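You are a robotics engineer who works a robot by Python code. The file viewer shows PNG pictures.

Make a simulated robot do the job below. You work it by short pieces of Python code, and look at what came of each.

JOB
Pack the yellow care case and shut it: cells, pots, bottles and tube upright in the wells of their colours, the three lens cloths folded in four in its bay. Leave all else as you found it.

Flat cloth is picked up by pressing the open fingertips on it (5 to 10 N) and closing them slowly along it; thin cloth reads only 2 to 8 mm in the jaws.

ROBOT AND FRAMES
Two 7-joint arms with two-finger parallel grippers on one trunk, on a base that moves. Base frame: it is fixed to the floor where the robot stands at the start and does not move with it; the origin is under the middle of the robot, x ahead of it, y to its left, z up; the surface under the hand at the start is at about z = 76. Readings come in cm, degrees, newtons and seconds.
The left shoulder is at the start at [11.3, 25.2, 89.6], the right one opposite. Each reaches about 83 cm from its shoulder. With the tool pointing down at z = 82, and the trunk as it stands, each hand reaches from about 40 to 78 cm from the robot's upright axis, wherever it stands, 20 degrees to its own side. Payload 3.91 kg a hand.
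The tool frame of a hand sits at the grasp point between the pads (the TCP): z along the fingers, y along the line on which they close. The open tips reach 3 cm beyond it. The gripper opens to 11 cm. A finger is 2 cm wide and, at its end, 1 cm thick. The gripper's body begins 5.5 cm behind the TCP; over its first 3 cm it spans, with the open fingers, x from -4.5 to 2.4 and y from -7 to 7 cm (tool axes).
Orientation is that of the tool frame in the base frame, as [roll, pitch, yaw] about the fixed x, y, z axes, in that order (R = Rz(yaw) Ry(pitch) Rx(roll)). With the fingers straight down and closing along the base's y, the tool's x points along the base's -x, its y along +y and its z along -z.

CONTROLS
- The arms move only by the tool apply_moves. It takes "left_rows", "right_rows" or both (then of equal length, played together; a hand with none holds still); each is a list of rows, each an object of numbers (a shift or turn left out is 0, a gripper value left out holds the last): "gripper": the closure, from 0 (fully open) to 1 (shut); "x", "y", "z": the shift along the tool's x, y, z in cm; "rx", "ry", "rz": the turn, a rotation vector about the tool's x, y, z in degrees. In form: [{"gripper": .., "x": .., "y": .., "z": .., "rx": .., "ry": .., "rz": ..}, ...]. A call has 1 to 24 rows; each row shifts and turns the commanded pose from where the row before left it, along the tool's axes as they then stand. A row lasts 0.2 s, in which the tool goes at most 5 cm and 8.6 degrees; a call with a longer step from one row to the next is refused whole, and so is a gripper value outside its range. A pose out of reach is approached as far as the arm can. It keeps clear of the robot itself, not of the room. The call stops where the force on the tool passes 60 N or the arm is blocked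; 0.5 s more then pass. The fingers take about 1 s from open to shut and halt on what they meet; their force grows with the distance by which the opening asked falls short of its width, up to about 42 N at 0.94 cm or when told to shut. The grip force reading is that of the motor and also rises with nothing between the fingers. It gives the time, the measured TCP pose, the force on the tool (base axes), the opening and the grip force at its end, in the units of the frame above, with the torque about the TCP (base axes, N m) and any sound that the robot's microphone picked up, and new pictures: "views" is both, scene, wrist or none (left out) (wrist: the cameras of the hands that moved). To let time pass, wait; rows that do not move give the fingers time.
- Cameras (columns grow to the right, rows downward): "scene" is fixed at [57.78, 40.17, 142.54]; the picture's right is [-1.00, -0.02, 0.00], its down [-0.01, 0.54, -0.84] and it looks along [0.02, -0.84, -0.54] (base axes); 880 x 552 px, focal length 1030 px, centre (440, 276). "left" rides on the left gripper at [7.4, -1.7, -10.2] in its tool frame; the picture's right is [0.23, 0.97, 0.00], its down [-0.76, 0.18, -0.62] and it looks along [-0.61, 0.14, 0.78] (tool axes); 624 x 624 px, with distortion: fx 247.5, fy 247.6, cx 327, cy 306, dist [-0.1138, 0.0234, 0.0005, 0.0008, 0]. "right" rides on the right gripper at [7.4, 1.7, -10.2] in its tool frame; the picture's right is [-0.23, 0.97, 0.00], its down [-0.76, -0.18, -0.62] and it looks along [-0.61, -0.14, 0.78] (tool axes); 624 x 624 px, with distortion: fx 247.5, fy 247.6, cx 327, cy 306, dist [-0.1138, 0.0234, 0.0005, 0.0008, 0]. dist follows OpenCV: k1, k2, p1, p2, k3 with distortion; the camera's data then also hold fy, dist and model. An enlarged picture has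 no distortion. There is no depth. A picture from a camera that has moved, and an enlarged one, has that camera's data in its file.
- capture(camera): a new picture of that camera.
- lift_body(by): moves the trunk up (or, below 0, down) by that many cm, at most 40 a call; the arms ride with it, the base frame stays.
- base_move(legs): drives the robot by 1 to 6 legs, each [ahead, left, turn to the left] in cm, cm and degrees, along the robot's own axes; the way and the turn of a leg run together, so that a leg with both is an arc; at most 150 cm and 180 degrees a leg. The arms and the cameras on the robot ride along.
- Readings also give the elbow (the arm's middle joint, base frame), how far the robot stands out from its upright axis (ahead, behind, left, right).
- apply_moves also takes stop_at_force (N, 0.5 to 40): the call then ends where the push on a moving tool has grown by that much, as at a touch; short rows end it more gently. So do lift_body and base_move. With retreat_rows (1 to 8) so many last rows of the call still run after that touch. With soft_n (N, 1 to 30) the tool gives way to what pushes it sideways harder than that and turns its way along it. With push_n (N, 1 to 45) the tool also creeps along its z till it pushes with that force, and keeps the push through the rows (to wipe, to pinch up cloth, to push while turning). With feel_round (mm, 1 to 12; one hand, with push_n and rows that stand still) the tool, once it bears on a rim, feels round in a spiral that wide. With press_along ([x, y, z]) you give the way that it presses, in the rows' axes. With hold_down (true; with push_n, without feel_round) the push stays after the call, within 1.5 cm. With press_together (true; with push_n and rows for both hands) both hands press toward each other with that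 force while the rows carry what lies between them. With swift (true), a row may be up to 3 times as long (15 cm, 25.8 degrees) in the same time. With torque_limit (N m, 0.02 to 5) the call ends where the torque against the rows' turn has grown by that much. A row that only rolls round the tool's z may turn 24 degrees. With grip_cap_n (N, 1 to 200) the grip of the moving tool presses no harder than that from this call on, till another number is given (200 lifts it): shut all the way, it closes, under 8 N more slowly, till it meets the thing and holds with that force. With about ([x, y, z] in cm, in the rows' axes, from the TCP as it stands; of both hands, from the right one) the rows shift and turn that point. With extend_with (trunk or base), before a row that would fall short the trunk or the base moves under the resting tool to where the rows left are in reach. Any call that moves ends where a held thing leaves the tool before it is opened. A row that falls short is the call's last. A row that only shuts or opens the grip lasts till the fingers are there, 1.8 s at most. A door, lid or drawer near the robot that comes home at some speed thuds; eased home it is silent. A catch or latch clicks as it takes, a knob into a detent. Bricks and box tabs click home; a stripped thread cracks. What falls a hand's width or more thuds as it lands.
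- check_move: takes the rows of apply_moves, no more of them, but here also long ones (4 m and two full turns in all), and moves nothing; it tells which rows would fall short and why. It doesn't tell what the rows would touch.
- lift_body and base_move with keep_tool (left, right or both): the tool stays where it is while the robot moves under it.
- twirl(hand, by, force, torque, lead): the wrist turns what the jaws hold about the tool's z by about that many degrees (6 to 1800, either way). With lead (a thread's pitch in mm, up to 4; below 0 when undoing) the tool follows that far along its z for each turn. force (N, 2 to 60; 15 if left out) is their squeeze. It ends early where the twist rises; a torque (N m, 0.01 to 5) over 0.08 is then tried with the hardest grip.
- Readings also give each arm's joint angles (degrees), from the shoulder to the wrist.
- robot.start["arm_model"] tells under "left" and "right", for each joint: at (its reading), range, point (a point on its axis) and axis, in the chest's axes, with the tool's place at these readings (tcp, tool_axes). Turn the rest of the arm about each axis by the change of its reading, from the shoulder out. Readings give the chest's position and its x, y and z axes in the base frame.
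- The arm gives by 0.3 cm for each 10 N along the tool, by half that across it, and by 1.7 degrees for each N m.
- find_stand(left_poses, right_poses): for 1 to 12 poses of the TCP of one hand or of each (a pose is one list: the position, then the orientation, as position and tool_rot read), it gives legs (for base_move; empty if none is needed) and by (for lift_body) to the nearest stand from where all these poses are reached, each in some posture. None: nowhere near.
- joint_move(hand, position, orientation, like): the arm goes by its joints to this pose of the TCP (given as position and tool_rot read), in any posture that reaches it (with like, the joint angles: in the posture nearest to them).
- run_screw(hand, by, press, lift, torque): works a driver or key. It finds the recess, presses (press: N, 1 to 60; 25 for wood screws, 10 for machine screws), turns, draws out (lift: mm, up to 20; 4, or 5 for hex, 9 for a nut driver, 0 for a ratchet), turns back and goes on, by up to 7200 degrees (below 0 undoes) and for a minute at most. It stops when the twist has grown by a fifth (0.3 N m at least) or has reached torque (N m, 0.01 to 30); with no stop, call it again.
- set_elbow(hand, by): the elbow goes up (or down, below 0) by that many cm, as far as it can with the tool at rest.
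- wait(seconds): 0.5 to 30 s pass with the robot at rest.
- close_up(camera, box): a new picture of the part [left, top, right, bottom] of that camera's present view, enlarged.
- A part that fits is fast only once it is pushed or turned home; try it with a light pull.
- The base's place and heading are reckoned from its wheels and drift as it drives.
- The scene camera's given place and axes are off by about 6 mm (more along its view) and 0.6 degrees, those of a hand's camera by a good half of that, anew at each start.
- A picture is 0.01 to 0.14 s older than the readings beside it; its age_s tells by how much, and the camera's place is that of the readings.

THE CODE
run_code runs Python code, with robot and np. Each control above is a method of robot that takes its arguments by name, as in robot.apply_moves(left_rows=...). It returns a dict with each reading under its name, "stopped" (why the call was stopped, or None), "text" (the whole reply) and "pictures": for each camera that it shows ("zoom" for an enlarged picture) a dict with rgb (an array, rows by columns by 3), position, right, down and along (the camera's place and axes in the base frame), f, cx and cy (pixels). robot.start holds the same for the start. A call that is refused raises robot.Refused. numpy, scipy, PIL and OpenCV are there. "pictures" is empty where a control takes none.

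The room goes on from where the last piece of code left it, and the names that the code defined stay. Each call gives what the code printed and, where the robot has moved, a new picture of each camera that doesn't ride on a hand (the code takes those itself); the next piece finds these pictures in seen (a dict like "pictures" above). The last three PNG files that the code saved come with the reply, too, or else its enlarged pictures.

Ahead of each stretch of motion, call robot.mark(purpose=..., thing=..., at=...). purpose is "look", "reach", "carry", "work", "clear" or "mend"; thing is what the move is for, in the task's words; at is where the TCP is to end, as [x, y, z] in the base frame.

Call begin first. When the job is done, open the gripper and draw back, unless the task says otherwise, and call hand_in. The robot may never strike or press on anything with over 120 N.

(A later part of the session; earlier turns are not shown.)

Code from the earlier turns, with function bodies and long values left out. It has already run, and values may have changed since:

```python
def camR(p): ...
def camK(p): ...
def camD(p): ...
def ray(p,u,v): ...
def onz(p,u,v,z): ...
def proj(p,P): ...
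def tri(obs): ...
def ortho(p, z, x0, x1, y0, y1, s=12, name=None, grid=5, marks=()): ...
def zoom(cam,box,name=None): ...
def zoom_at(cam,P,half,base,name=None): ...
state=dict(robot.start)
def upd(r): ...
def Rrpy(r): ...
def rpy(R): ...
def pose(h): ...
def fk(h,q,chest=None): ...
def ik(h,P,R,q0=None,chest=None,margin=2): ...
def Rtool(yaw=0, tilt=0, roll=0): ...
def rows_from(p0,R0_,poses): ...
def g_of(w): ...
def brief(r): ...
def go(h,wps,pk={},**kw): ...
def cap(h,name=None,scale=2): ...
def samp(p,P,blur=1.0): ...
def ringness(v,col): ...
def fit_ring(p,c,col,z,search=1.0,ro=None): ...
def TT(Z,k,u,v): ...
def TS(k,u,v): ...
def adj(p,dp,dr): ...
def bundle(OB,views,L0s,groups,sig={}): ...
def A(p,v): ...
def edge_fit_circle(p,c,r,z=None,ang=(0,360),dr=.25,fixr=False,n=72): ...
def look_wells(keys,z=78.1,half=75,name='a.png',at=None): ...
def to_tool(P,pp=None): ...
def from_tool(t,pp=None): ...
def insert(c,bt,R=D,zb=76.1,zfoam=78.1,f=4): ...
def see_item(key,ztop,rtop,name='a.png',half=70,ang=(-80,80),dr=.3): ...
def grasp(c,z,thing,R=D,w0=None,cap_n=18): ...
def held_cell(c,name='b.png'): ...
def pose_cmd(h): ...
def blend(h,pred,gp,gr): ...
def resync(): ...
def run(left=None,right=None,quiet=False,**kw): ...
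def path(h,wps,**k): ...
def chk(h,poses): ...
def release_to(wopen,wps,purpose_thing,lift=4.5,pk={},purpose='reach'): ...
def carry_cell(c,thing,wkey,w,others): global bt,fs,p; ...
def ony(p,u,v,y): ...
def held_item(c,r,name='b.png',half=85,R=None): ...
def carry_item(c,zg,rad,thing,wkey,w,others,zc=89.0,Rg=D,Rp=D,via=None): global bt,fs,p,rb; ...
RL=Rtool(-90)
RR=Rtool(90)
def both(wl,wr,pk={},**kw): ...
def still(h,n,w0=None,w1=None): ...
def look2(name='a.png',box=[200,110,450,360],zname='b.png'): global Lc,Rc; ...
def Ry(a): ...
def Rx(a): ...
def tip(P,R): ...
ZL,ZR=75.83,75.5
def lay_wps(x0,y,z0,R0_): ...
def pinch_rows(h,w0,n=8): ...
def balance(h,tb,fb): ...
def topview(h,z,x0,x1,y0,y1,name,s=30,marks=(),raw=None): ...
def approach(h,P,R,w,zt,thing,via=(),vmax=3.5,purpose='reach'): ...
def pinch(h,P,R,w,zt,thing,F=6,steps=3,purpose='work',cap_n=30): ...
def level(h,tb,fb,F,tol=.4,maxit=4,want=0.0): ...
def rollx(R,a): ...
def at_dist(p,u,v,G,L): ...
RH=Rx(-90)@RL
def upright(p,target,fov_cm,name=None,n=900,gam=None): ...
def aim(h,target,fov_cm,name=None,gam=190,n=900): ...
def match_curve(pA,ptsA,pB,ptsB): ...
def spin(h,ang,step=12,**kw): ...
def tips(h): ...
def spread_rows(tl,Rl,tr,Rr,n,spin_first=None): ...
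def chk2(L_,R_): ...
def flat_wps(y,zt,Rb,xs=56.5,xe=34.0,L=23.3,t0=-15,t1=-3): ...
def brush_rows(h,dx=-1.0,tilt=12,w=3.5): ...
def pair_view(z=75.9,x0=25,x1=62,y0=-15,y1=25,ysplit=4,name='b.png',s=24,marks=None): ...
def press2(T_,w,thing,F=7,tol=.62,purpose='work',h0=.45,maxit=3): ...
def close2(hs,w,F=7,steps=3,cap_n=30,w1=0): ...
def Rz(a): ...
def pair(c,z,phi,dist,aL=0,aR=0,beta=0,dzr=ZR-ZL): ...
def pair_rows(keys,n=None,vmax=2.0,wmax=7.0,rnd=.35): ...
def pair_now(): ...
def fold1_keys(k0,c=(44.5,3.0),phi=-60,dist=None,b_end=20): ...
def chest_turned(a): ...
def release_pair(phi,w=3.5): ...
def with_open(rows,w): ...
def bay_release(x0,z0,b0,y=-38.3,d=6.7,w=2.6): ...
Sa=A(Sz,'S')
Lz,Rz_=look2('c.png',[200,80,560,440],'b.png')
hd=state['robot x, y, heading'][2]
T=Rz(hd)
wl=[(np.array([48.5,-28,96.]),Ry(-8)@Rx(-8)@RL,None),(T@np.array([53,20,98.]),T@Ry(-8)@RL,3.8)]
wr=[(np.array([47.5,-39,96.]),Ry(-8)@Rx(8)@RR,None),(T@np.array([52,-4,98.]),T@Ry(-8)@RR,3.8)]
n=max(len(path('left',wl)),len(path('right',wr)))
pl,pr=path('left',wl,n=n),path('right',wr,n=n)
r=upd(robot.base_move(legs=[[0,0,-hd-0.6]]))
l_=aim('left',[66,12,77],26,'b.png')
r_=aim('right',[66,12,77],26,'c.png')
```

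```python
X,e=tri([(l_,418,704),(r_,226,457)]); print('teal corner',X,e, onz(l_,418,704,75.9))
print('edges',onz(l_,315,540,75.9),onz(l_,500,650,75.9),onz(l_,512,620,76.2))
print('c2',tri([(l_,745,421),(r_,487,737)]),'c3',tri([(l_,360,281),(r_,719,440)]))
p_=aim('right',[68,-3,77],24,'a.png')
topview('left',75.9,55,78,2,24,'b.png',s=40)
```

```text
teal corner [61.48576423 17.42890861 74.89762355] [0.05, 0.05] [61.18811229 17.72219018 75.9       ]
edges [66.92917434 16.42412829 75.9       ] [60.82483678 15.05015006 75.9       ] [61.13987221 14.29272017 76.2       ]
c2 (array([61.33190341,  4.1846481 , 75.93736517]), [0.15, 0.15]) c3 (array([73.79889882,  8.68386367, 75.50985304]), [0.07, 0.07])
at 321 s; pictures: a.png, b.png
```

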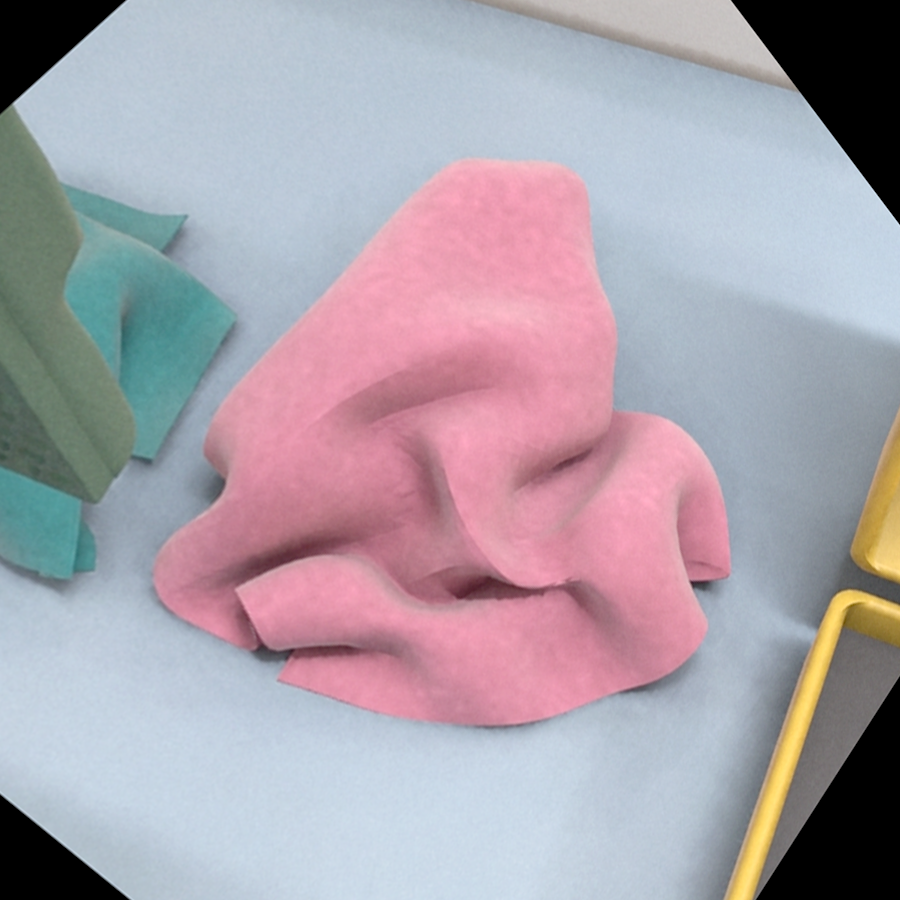

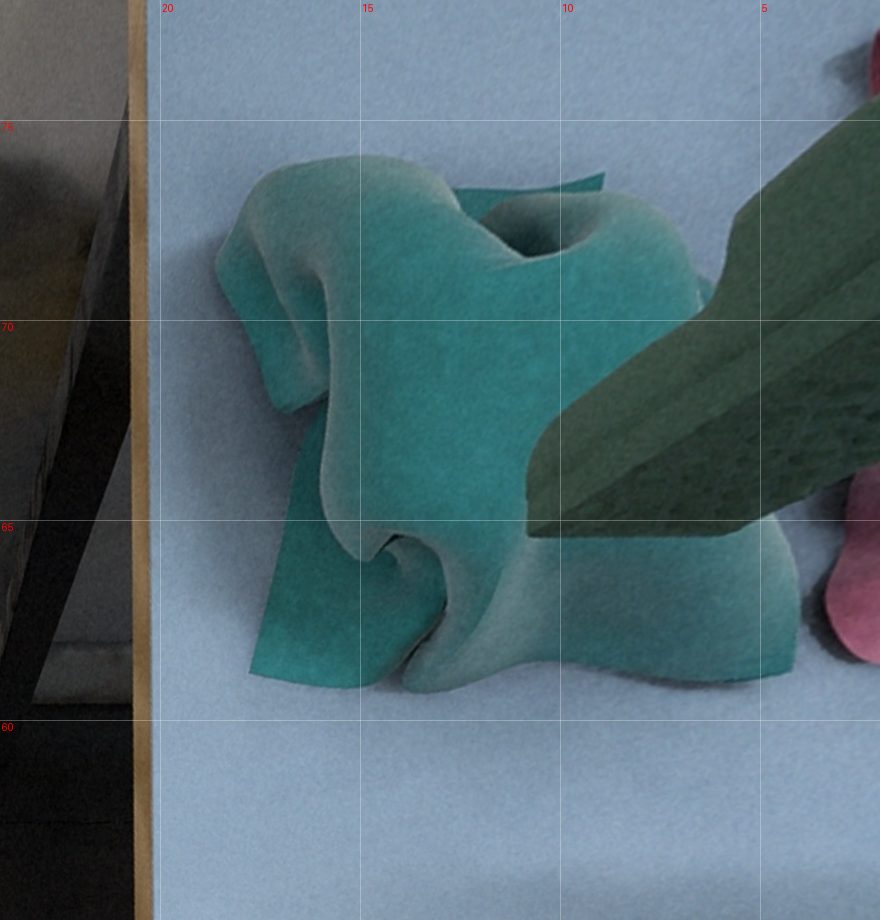

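```python
Rn=Ry(-8)@Rtool(105,tilt=5)
pl=path('right',[(np.array([61,6.0,88.]),Rn,4.2)],vmax=3); print(chk('right',pl))
robot.mark(purpose='reach',thing='teal lens cloth',at=[61,6,88])
run(right=pl)
look2('a.png',None)
r_=aim('right',[64,6,76.5],15,'b.png'); l_=aim('left',[64,6,76.5],15,'c.png')
```

```text
every row is in reach
t=323.2 stopped=None
l p=[53.07, 19.9, 98.01] rot=[172.0, 0.1, 90.0] F=[-0.7, -1.1, 0.6] w=3.78 gf=0.0 q=[126, 41, -74, 103, 89, -103, -28]
r p=[60.98, 6.04, 88.04] rot=[-172.2, 3.0, -74.5] F=[0.9, -0.5, 0.1] w=4.02 gf=0.0 q=[126, -2, -92, 58, 90, -82, -44]
right joints allow a turn about the tool's z of: [220.0, -120.0]
at 323 s; pictures: scene, a.png, b.png, c.png
```

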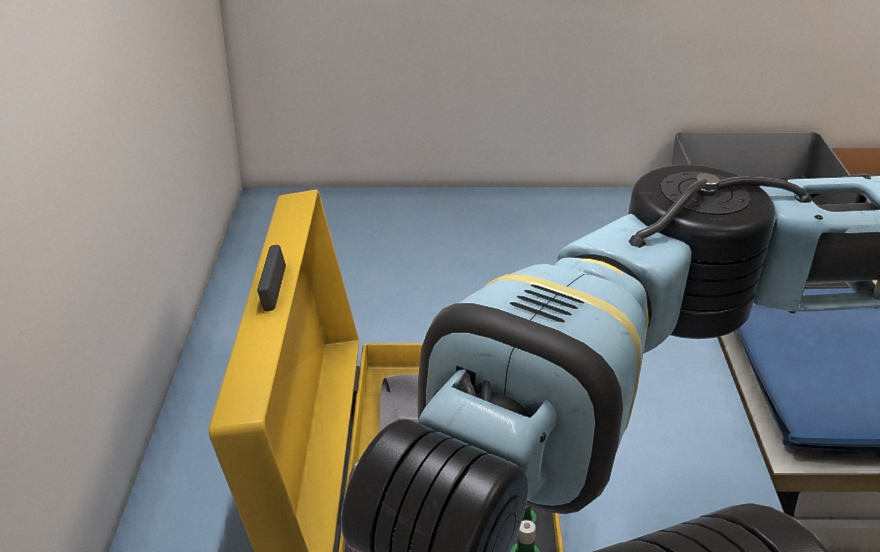

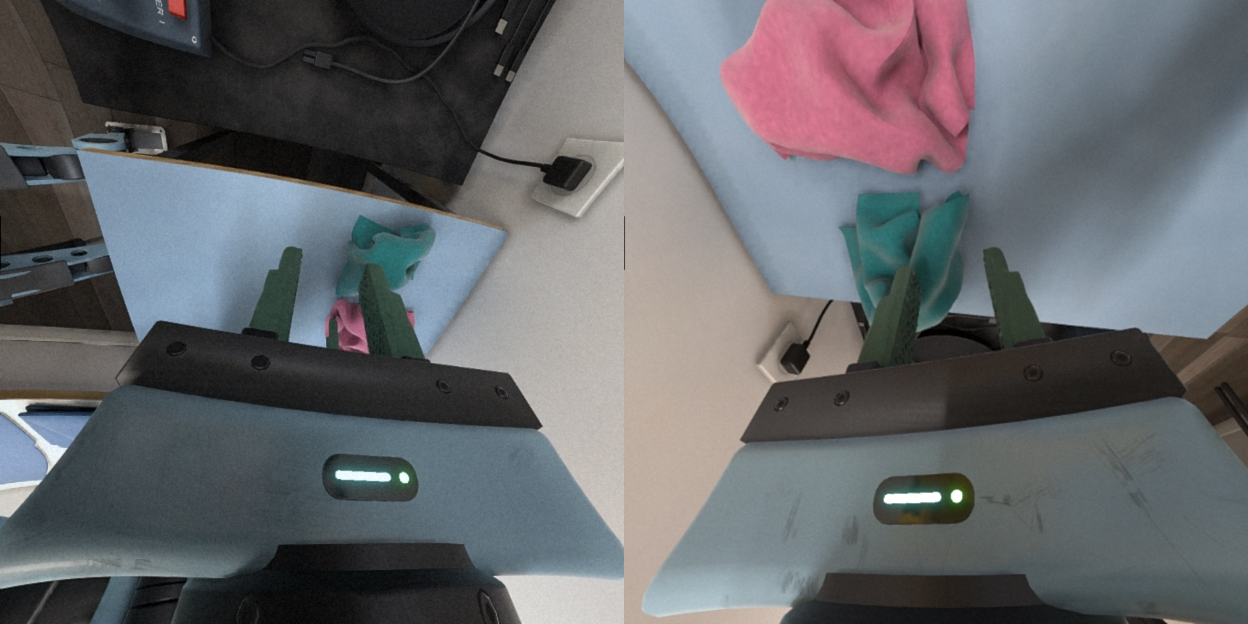

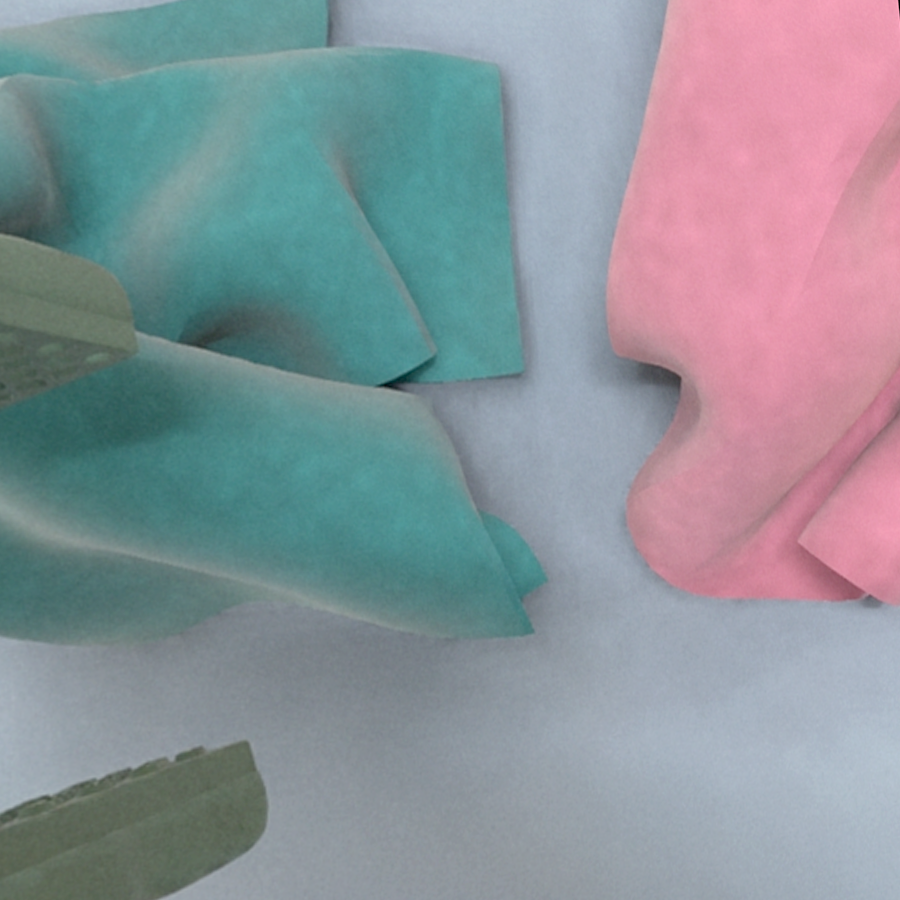

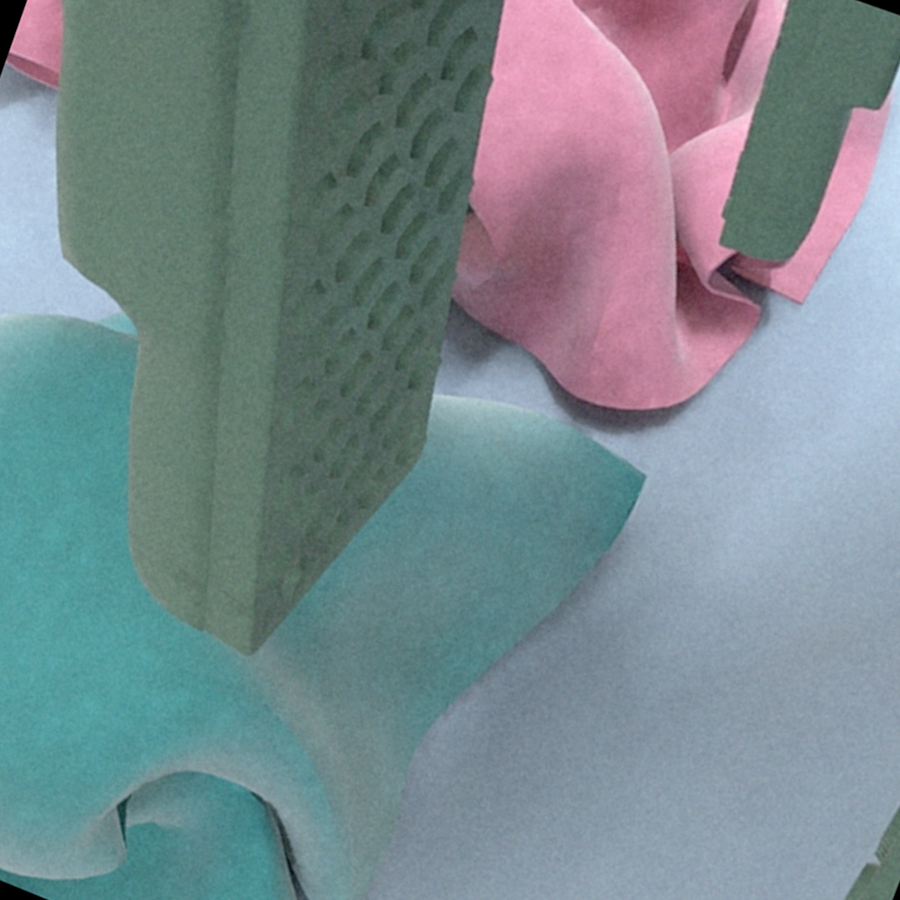

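```python
for nm,(u,v) in dict(C=(523,373),D=(500,65),pleat=(436,355),pl2=(345,185),B=(533,632),Bb=(420,395)).items(): print(nm,np.round(onz(r_,u,v,75.75),2),np.round(onz(r_,u,v,77),2))
print(r_['position'])
topview('right',75.75,59,73,1,14,'b.png',s=60)
```

```text
C [65.39  4.96 75.75] [65.08  4.54 77.  ]
D [71.05  5.34 75.75] [70.42  4.89 77.  ]
pleat [65.85  6.57 75.75] [65.52  6.05 77.  ]
pl2 [69.23  8.39 75.75] [68.71  7.77 77.  ]
B [61.    4.83 75.75] [60.95  4.41 77.  ]
Bb [65.15  6.87 75.75] [64.86  6.33 77.  ]
[60.12 -2.41 97.48]
at 323 s; pictures: b.png
```

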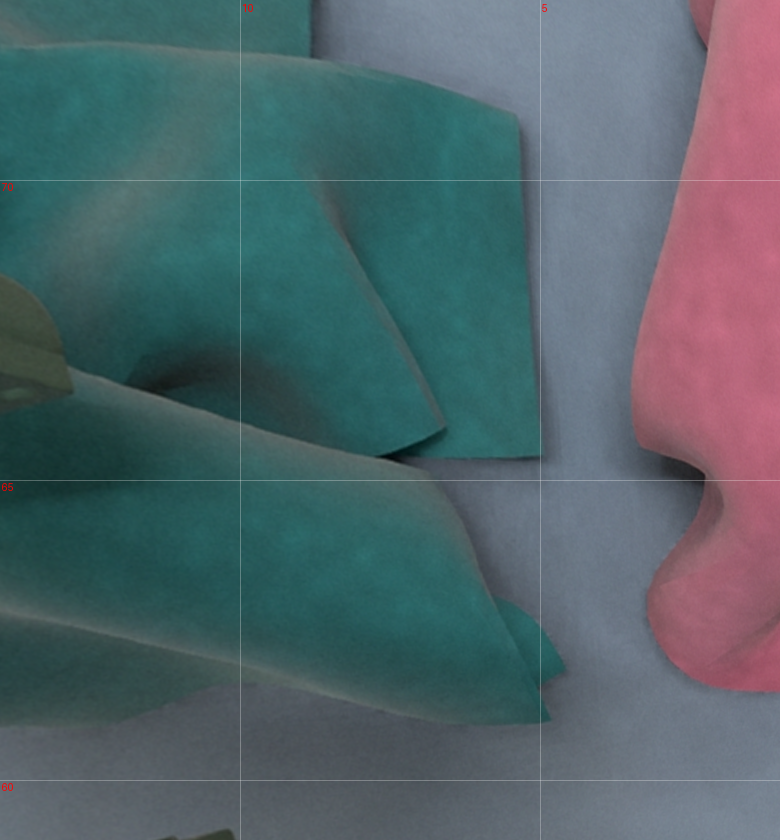

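```python
for tl in(0,5,10,15):
    R=Rtool(94,tilt=tl); q,e=ik('right',tip([68.2,5.7,ZR],R),R,[120,0,-90,50,95,-80,-40]); print('R',tl,round(e,2),np.round(q))
    q,e=ik('right',tip([68.2,5.7,ZR+4],R),R,[120,0,-90,50,95,-80,-40]); print('   up',tl,round(e,2),np.round(q))
for yw in(-86,):
    R=Rtool(yw); q,e=ik('left',tip([68.2,5.7,ZL],R),R,[120,10,-85,50,90,-85,-30]); print('L',yw,round(e,2),np.round(q))
R=Rtool(94); P=tip([68.2,5.7,ZR],R)
print(chk('right',[(P+[0,0,4],R,None),(P,R,None)]))
```

```text
R 0 2.81 [115. -21. -89.  12.  85. -78. -61.]
   up 0 2.56 [119. -21. -90.  12.  87. -82. -60.]
R 5 2.29 [115. -20. -83.  11.  83. -77. -63.]
   up 5 2.03 [119. -20. -84.  11.  86. -81. -63.]
R 10 1.82 [115. -19. -84.  11.  89. -76. -66.]
   up 10 1.55 [119. -19. -85.  11.  92. -80. -65.]
R 15 1.41 [114. -17. -82.  11.  91. -75. -68.]
   up 15 1.12 [118. -17. -81.  11.  92. -79. -67.]
L -86 0.0 [116.  -7. -90.  24.  86. -84. -56.]
right hand would fall short: row 1, 2 (row 1: the arm would meet the robot's body; short by 4.4 cm and 7.0 degrees; no clear posture reaches the last pose from here; it does with the base 10.0 cm ahead and 0.0 to the left; with extend_with the robot looks for a place from which the rows are in reach)
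at 323 s; pictures: scene
```

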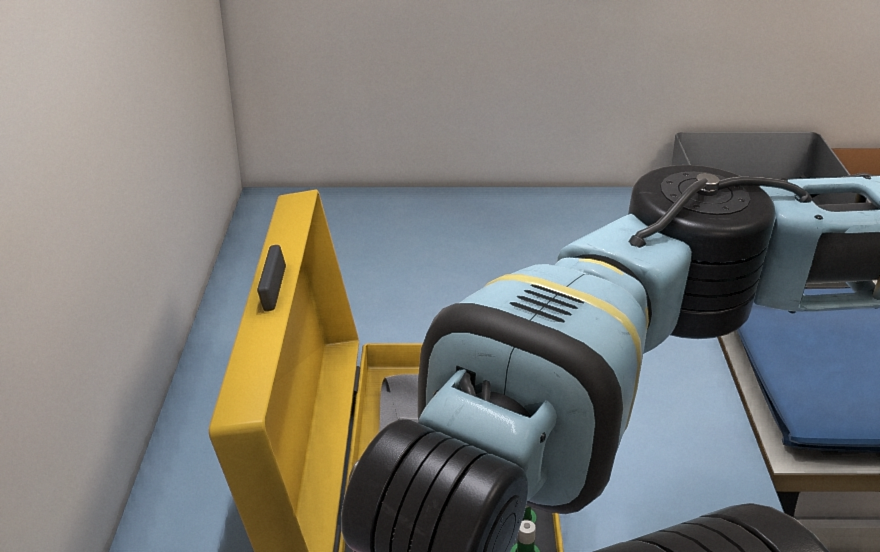

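```python
r_=aim('right',[61,-2,76.5],13,'a.png')
topview('right',75.75,56,68,-9,4,'b.png',s=60)
```

```text
at 323 s; pictures: a.png, b.png
```

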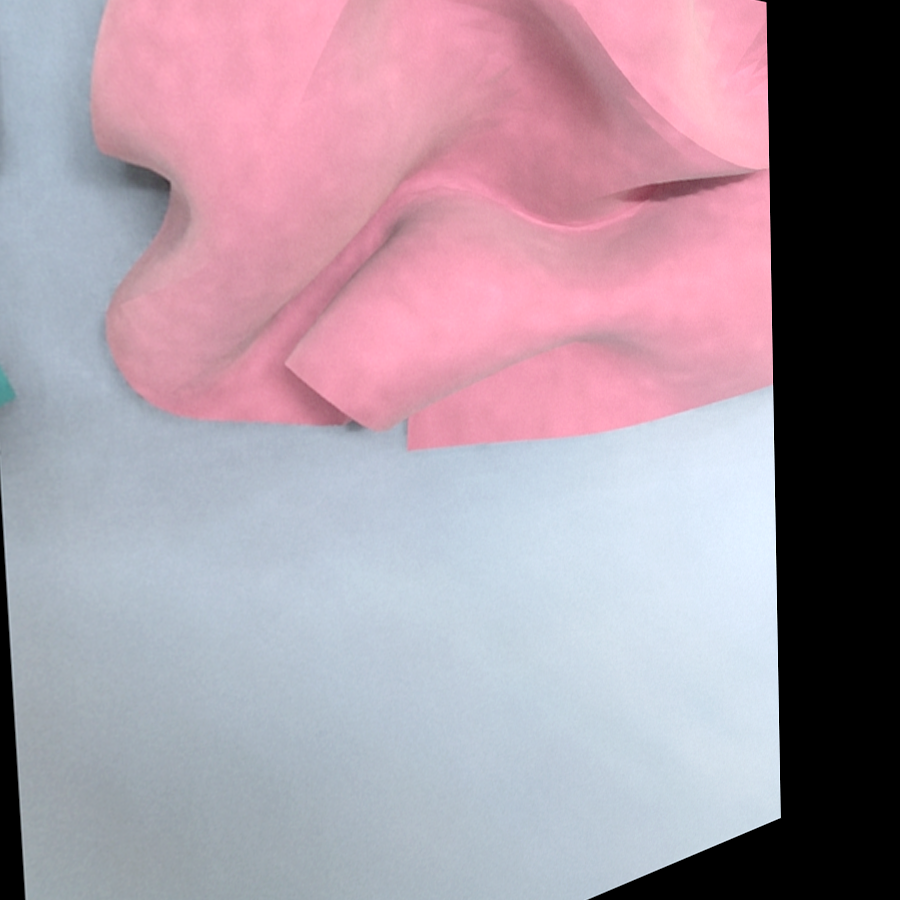

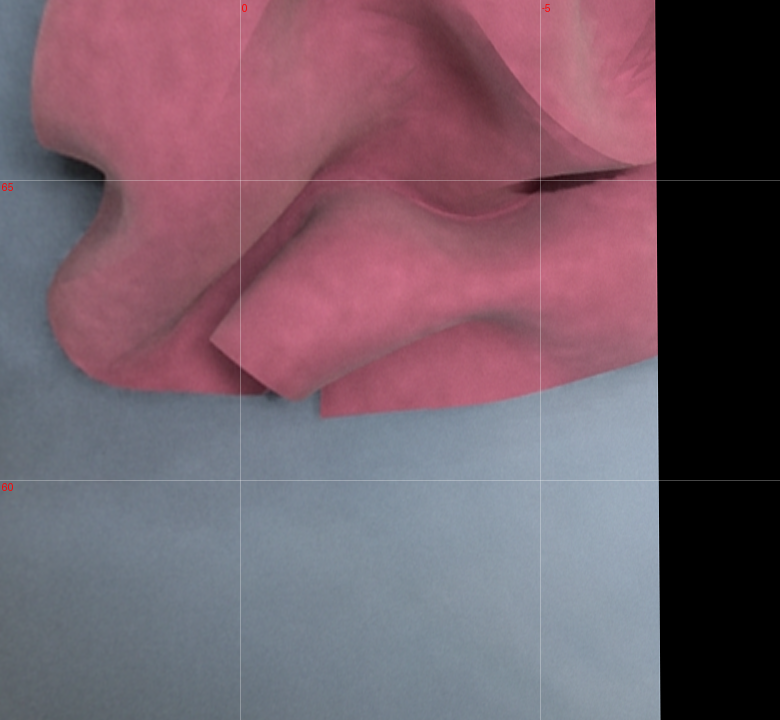

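```python
Rp=rollx(Rtool(10,tilt=-3),-.5)
wr=[(np.array([60.5,0,87.]),Rtool(50),3.2),(tip([61.0,-4.3,ZR+3.0],Rp),Rp,3.0)]
wl=[(np.array([48,24,93.]),Rx(-50)@RL,None),(np.array([46,24,88.]),RH,3.5)]
n=max(len(path('left',wl)),len(path('right',wr))); pl,pr=path('left',wl,n=n),path('right',wr,n=n)
print(n,chk2(pl,pr))
robot.mark(purpose='reach',thing='pink lens cloth corner',at=list(pr[-1][0]))
run(left=pl,right=pr)
tp=tips('right'); e=Rp[:,1]
topview('right',75.75,56,68,-10,3,'b.png',s=60,marks=[tp+e*2,tp-e*2],raw='a.png')
```

```text
15 every row is in reach
t=326.6 stopped=None
l p=[46.01, 24.08, 88.06] rot=[-119.3, 89.9, 150.9] F=[-0.2, -0.7, 1.3] w=3.48 gf=0.1 q=[60, 64, -40, 101, 157, -63, -95]
r p=[61.17, -4.22, 81.49] rot=[179.3, -3.0, -170.0] F=[0.5, -0.3, 0.3] w=3.12 gf=0.1 q=[121, 8, -96, 60, 94, -85, 42]
left joints allow a turn about the tool's z of: [110.0, -270.0]
right joints allow a turn about the tool's z of: [130.0, -210.0]
at 327 s; pictures: scene, a.png, b.png
```

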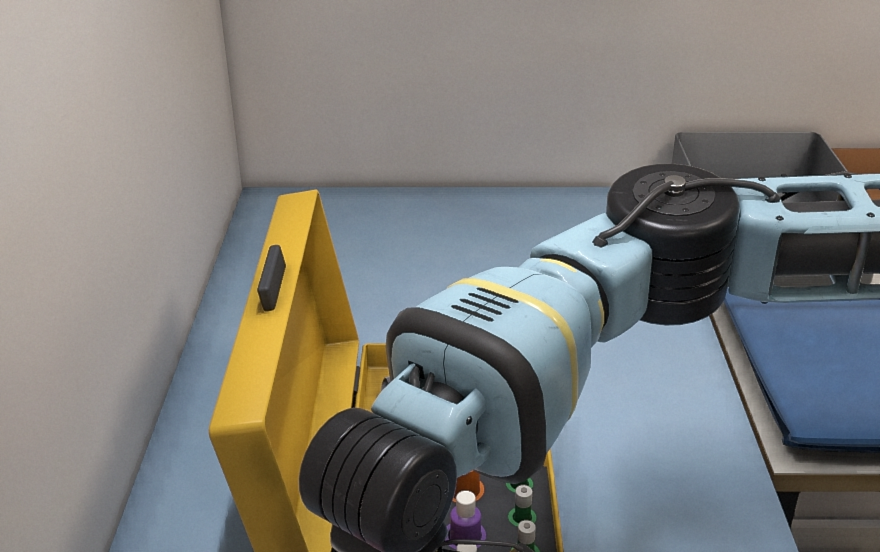

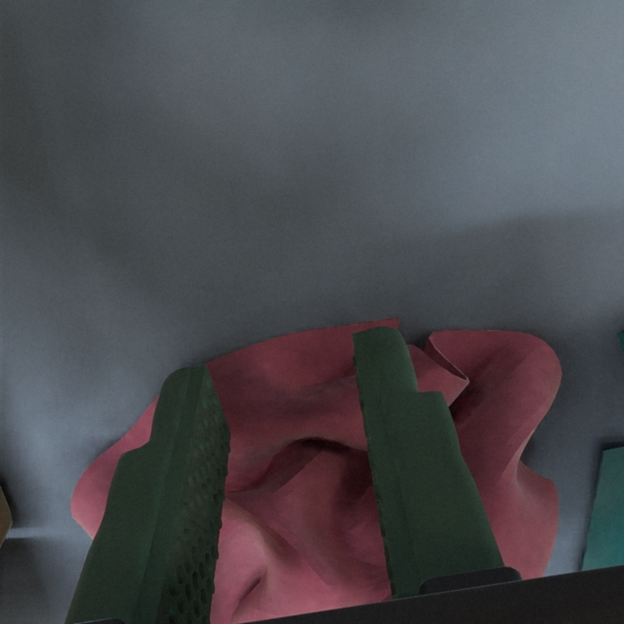

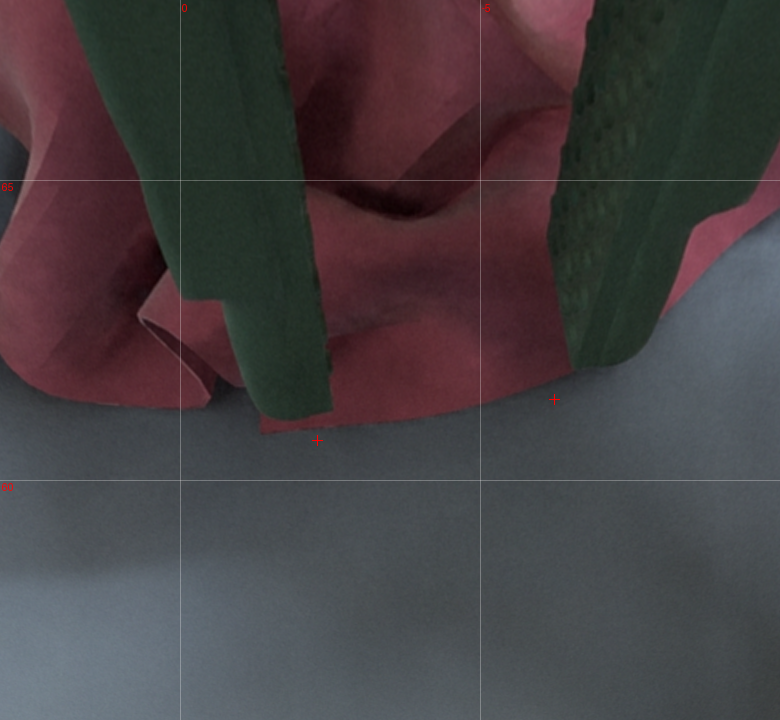

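```python
robot.mark(purpose='reach',thing='pink lens cloth corner',at=list(tip([61.65,-4.25,ZR],Rp)))
go('right',[(tip([61.1,-4.3,ZR+1.2],Rp),Rp,None)],pk=dict(vmax=2.0),quiet=True)
ok,base=press2({'right':([61.65,-4.25,ZR],Rp)},3.0,'pink lens cloth corner',F=7)
print(ok,tips('right'))
a=zoom('right',[220,170,440,390],'a.png')
```

```text
right N 7.5 N(+y finger) 1.8 N(-y finger) 5.6 tau [ 0.08 -0.03  0.01]
True [61.63394446 -4.22818247 75.61406219]
at 330 s; pictures: scene, a.png
```

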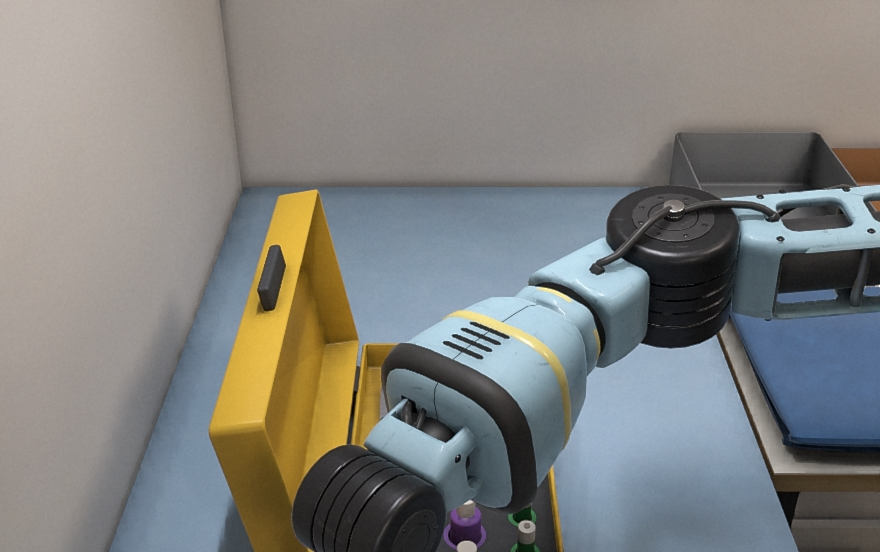

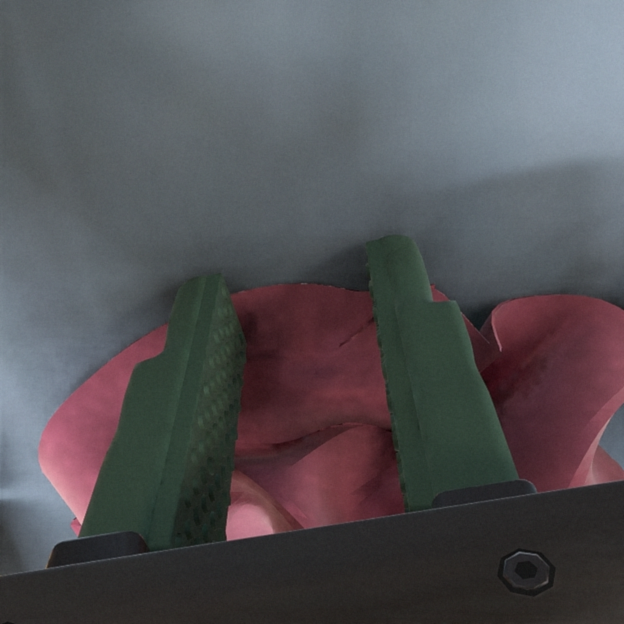

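```python
robot.mark(purpose='work',thing='pink lens cloth corner',at=list(pose_cmd('right')[0]))
close2(['right'],3.0,F=7,steps=3,cap_n=30)
a=zoom('right',[250,190,410,350],'a.png'); l_=aim('left',[62,-4,77],14,'b.png')
```

```text
t=332.5 stopped=None
l p=[45.92, 24.07, 88.07] rot=[-147.2, 89.8, 123.0] F=[-0.2, -0.6, 1.2] w=3.48 gf=0.1 q=[60, 64, -40, 101, 157, -63, -94]
r p=[61.8, -4.18, 78.63] rot=[179.8, -2.9, -169.9] F=[0.1, 0.5, 7.7] w=0.23 gf=25.7 q=[119, 6, -98, 56, 94, -83, 40]
right joints allow a turn about the tool's z of: [130.0, -210.0]
at 333 s; pictures: scene, a.png, b.png
```

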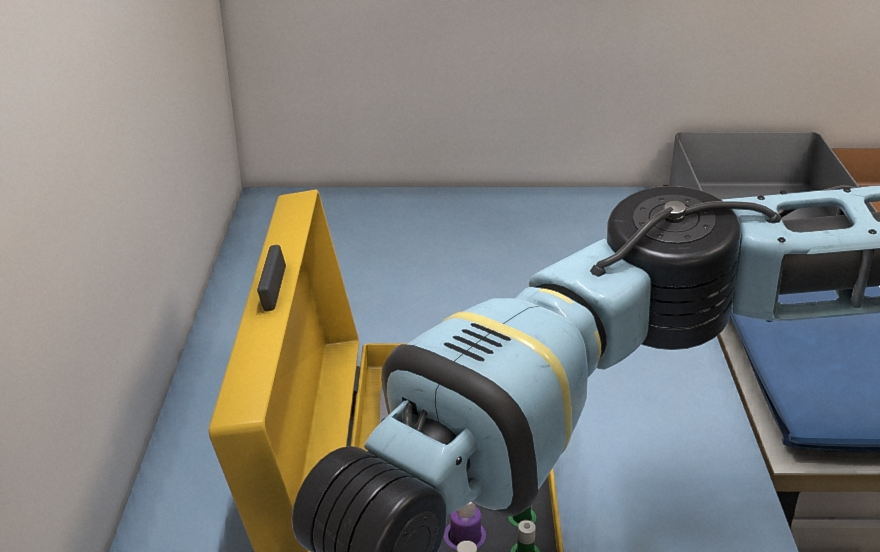

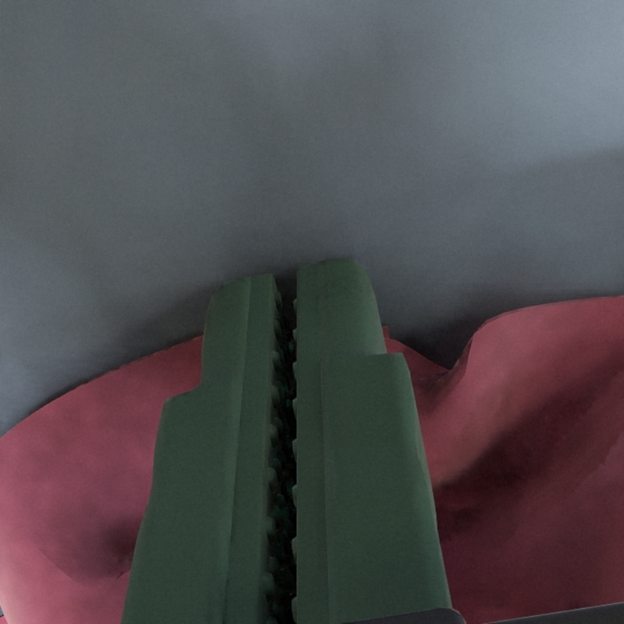

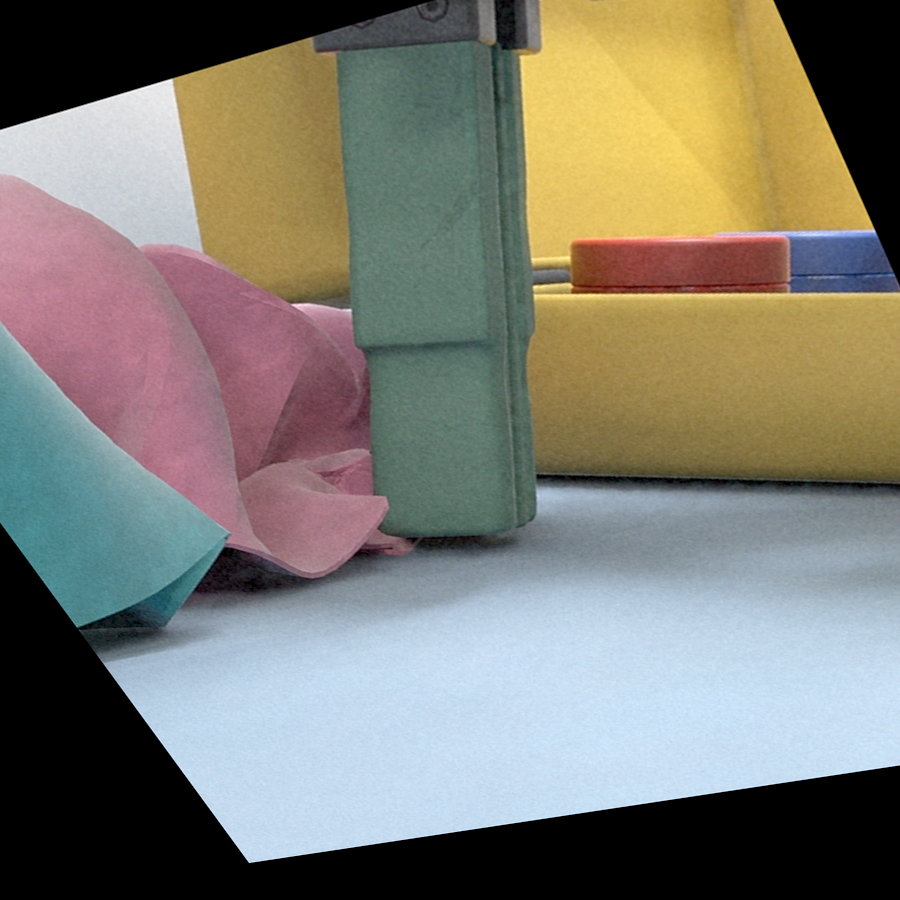

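```python
robot.mark(purpose='carry',thing='pink lens cloth, by its corner',at=[57,-3,91])
go('right',[(np.array([61.3,-4.2,82.5]),Rp,None),(np.array([57,-3,91.]),Ry(-4)@Rtool(25),None)],pk=dict(vmax=2.5))
l_=aim('left',[60,-3,83],24,'b.png'); r_=cap('right','a.png')
```

```text
t=334.4 stopped=None
l p=[45.98, 24.04, 88.04] rot=[-137.3, 89.8, 132.9] F=[-0.2, -0.6, 1.0] w=3.48 gf=0.0 q=[60, 64, -40, 101, 157, -63, -95]
r p=[56.96, -3.07, 90.68] rot=[-178.1, 3.6, -155.2] F=[0.6, -0.7, 0.0] w=0.23 gf=25.6 q=[130, 14, -93, 80, 94, -88, 42]
right joints allow a turn about the tool's z of: [130.0, -210.0]
at 334 s; pictures: scene, b.png, a.png
```

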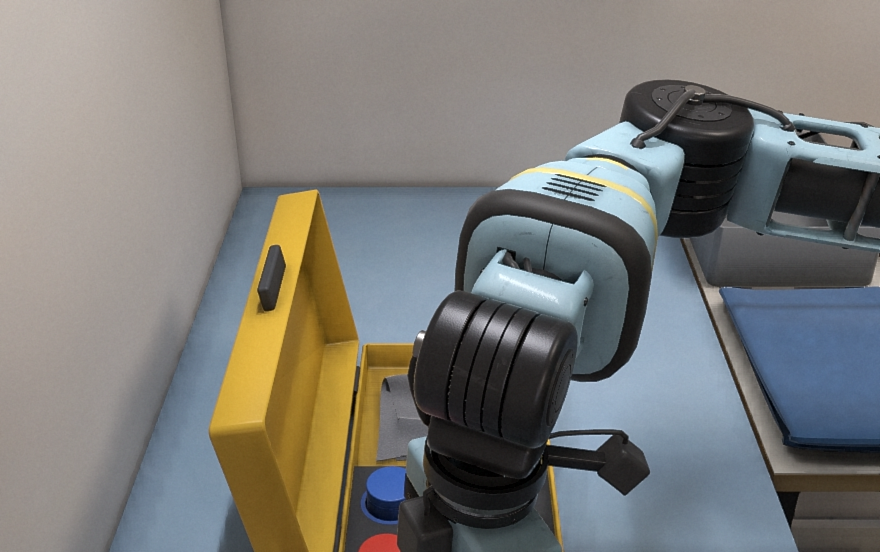

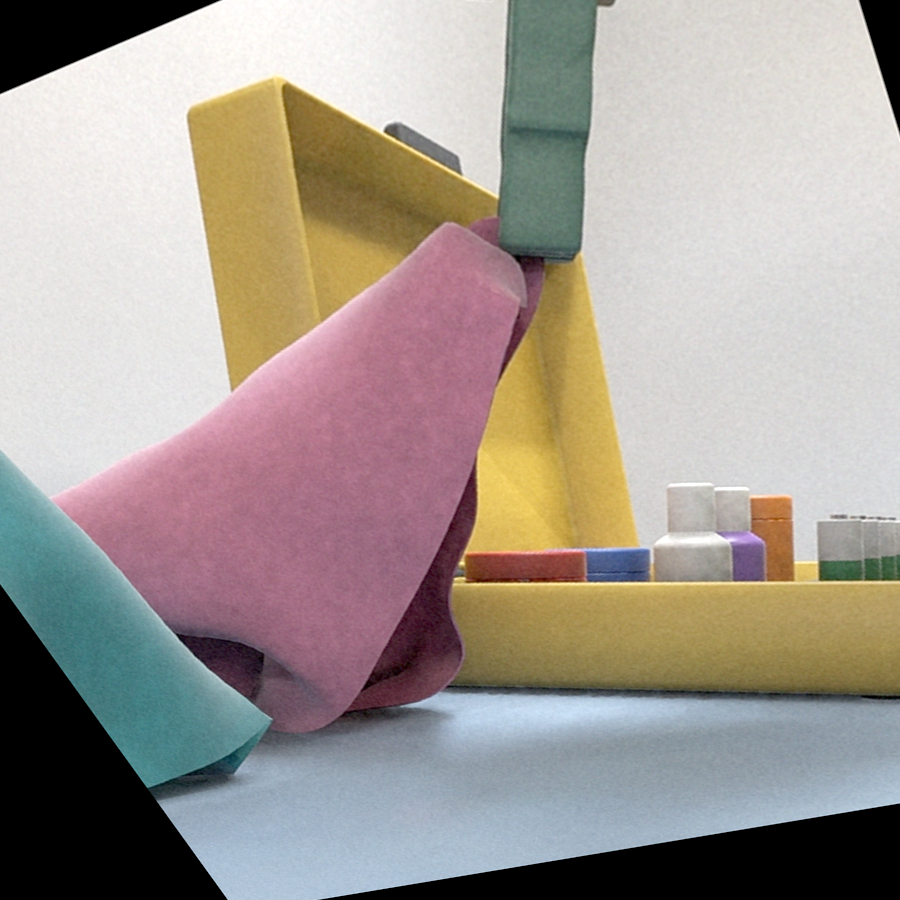

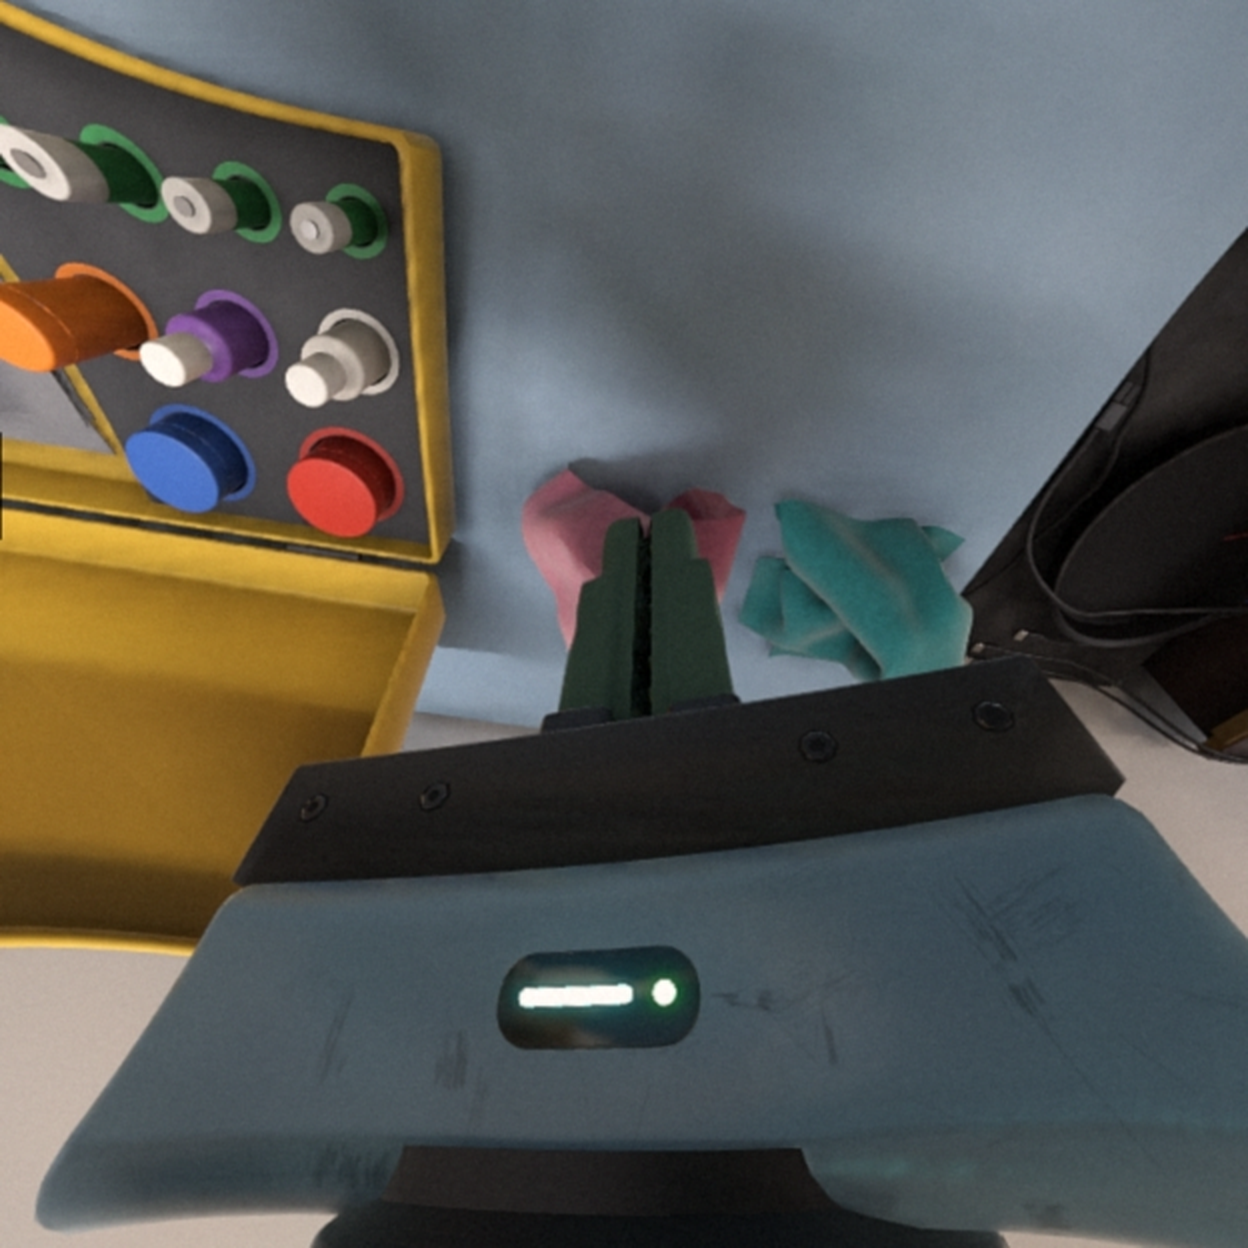

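```python
wr=[(np.array([53,-3,107.]),Ry(-10)@Rtool(50),None),(np.array([43,8,111.5]),Ry(-12)@Rtool(75),None)]
pr=path('right',wr,vmax=3.0,rnd=5); print(chk('right',pr))
robot.mark(purpose='carry',thing='pink lens cloth, by its corner',at=[43,8,111.5])
run(right=pr); robot.wait(seconds=1.0)
l_=aim('left',[44,8,93],42,'b.png'); r_=aim('right',[44,8,90],30,'a.png')
```

```text
every row is in reach
t=337.4 stopped=None
l p=[45.99, 24.06, 88.01] rot=[-136.9, 89.8, 133.3] F=[-0.2, -0.7, 0.9] w=3.48 gf=0.1 q=[60, 64, -40, 101, 157, -63, -95]
r p=[42.98, 8.03, 111.34] rot=[-168.6, 3.0, -104.7] F=[1.3, -0.6, -0.1] w=0.23 gf=25.8 q=[152, -1, -78, 83, 106, -103, 13]
right joints allow a turn about the tool's z of: [160.0, -180.0]
at 341 s; pictures: scene, b.png, a.png
```

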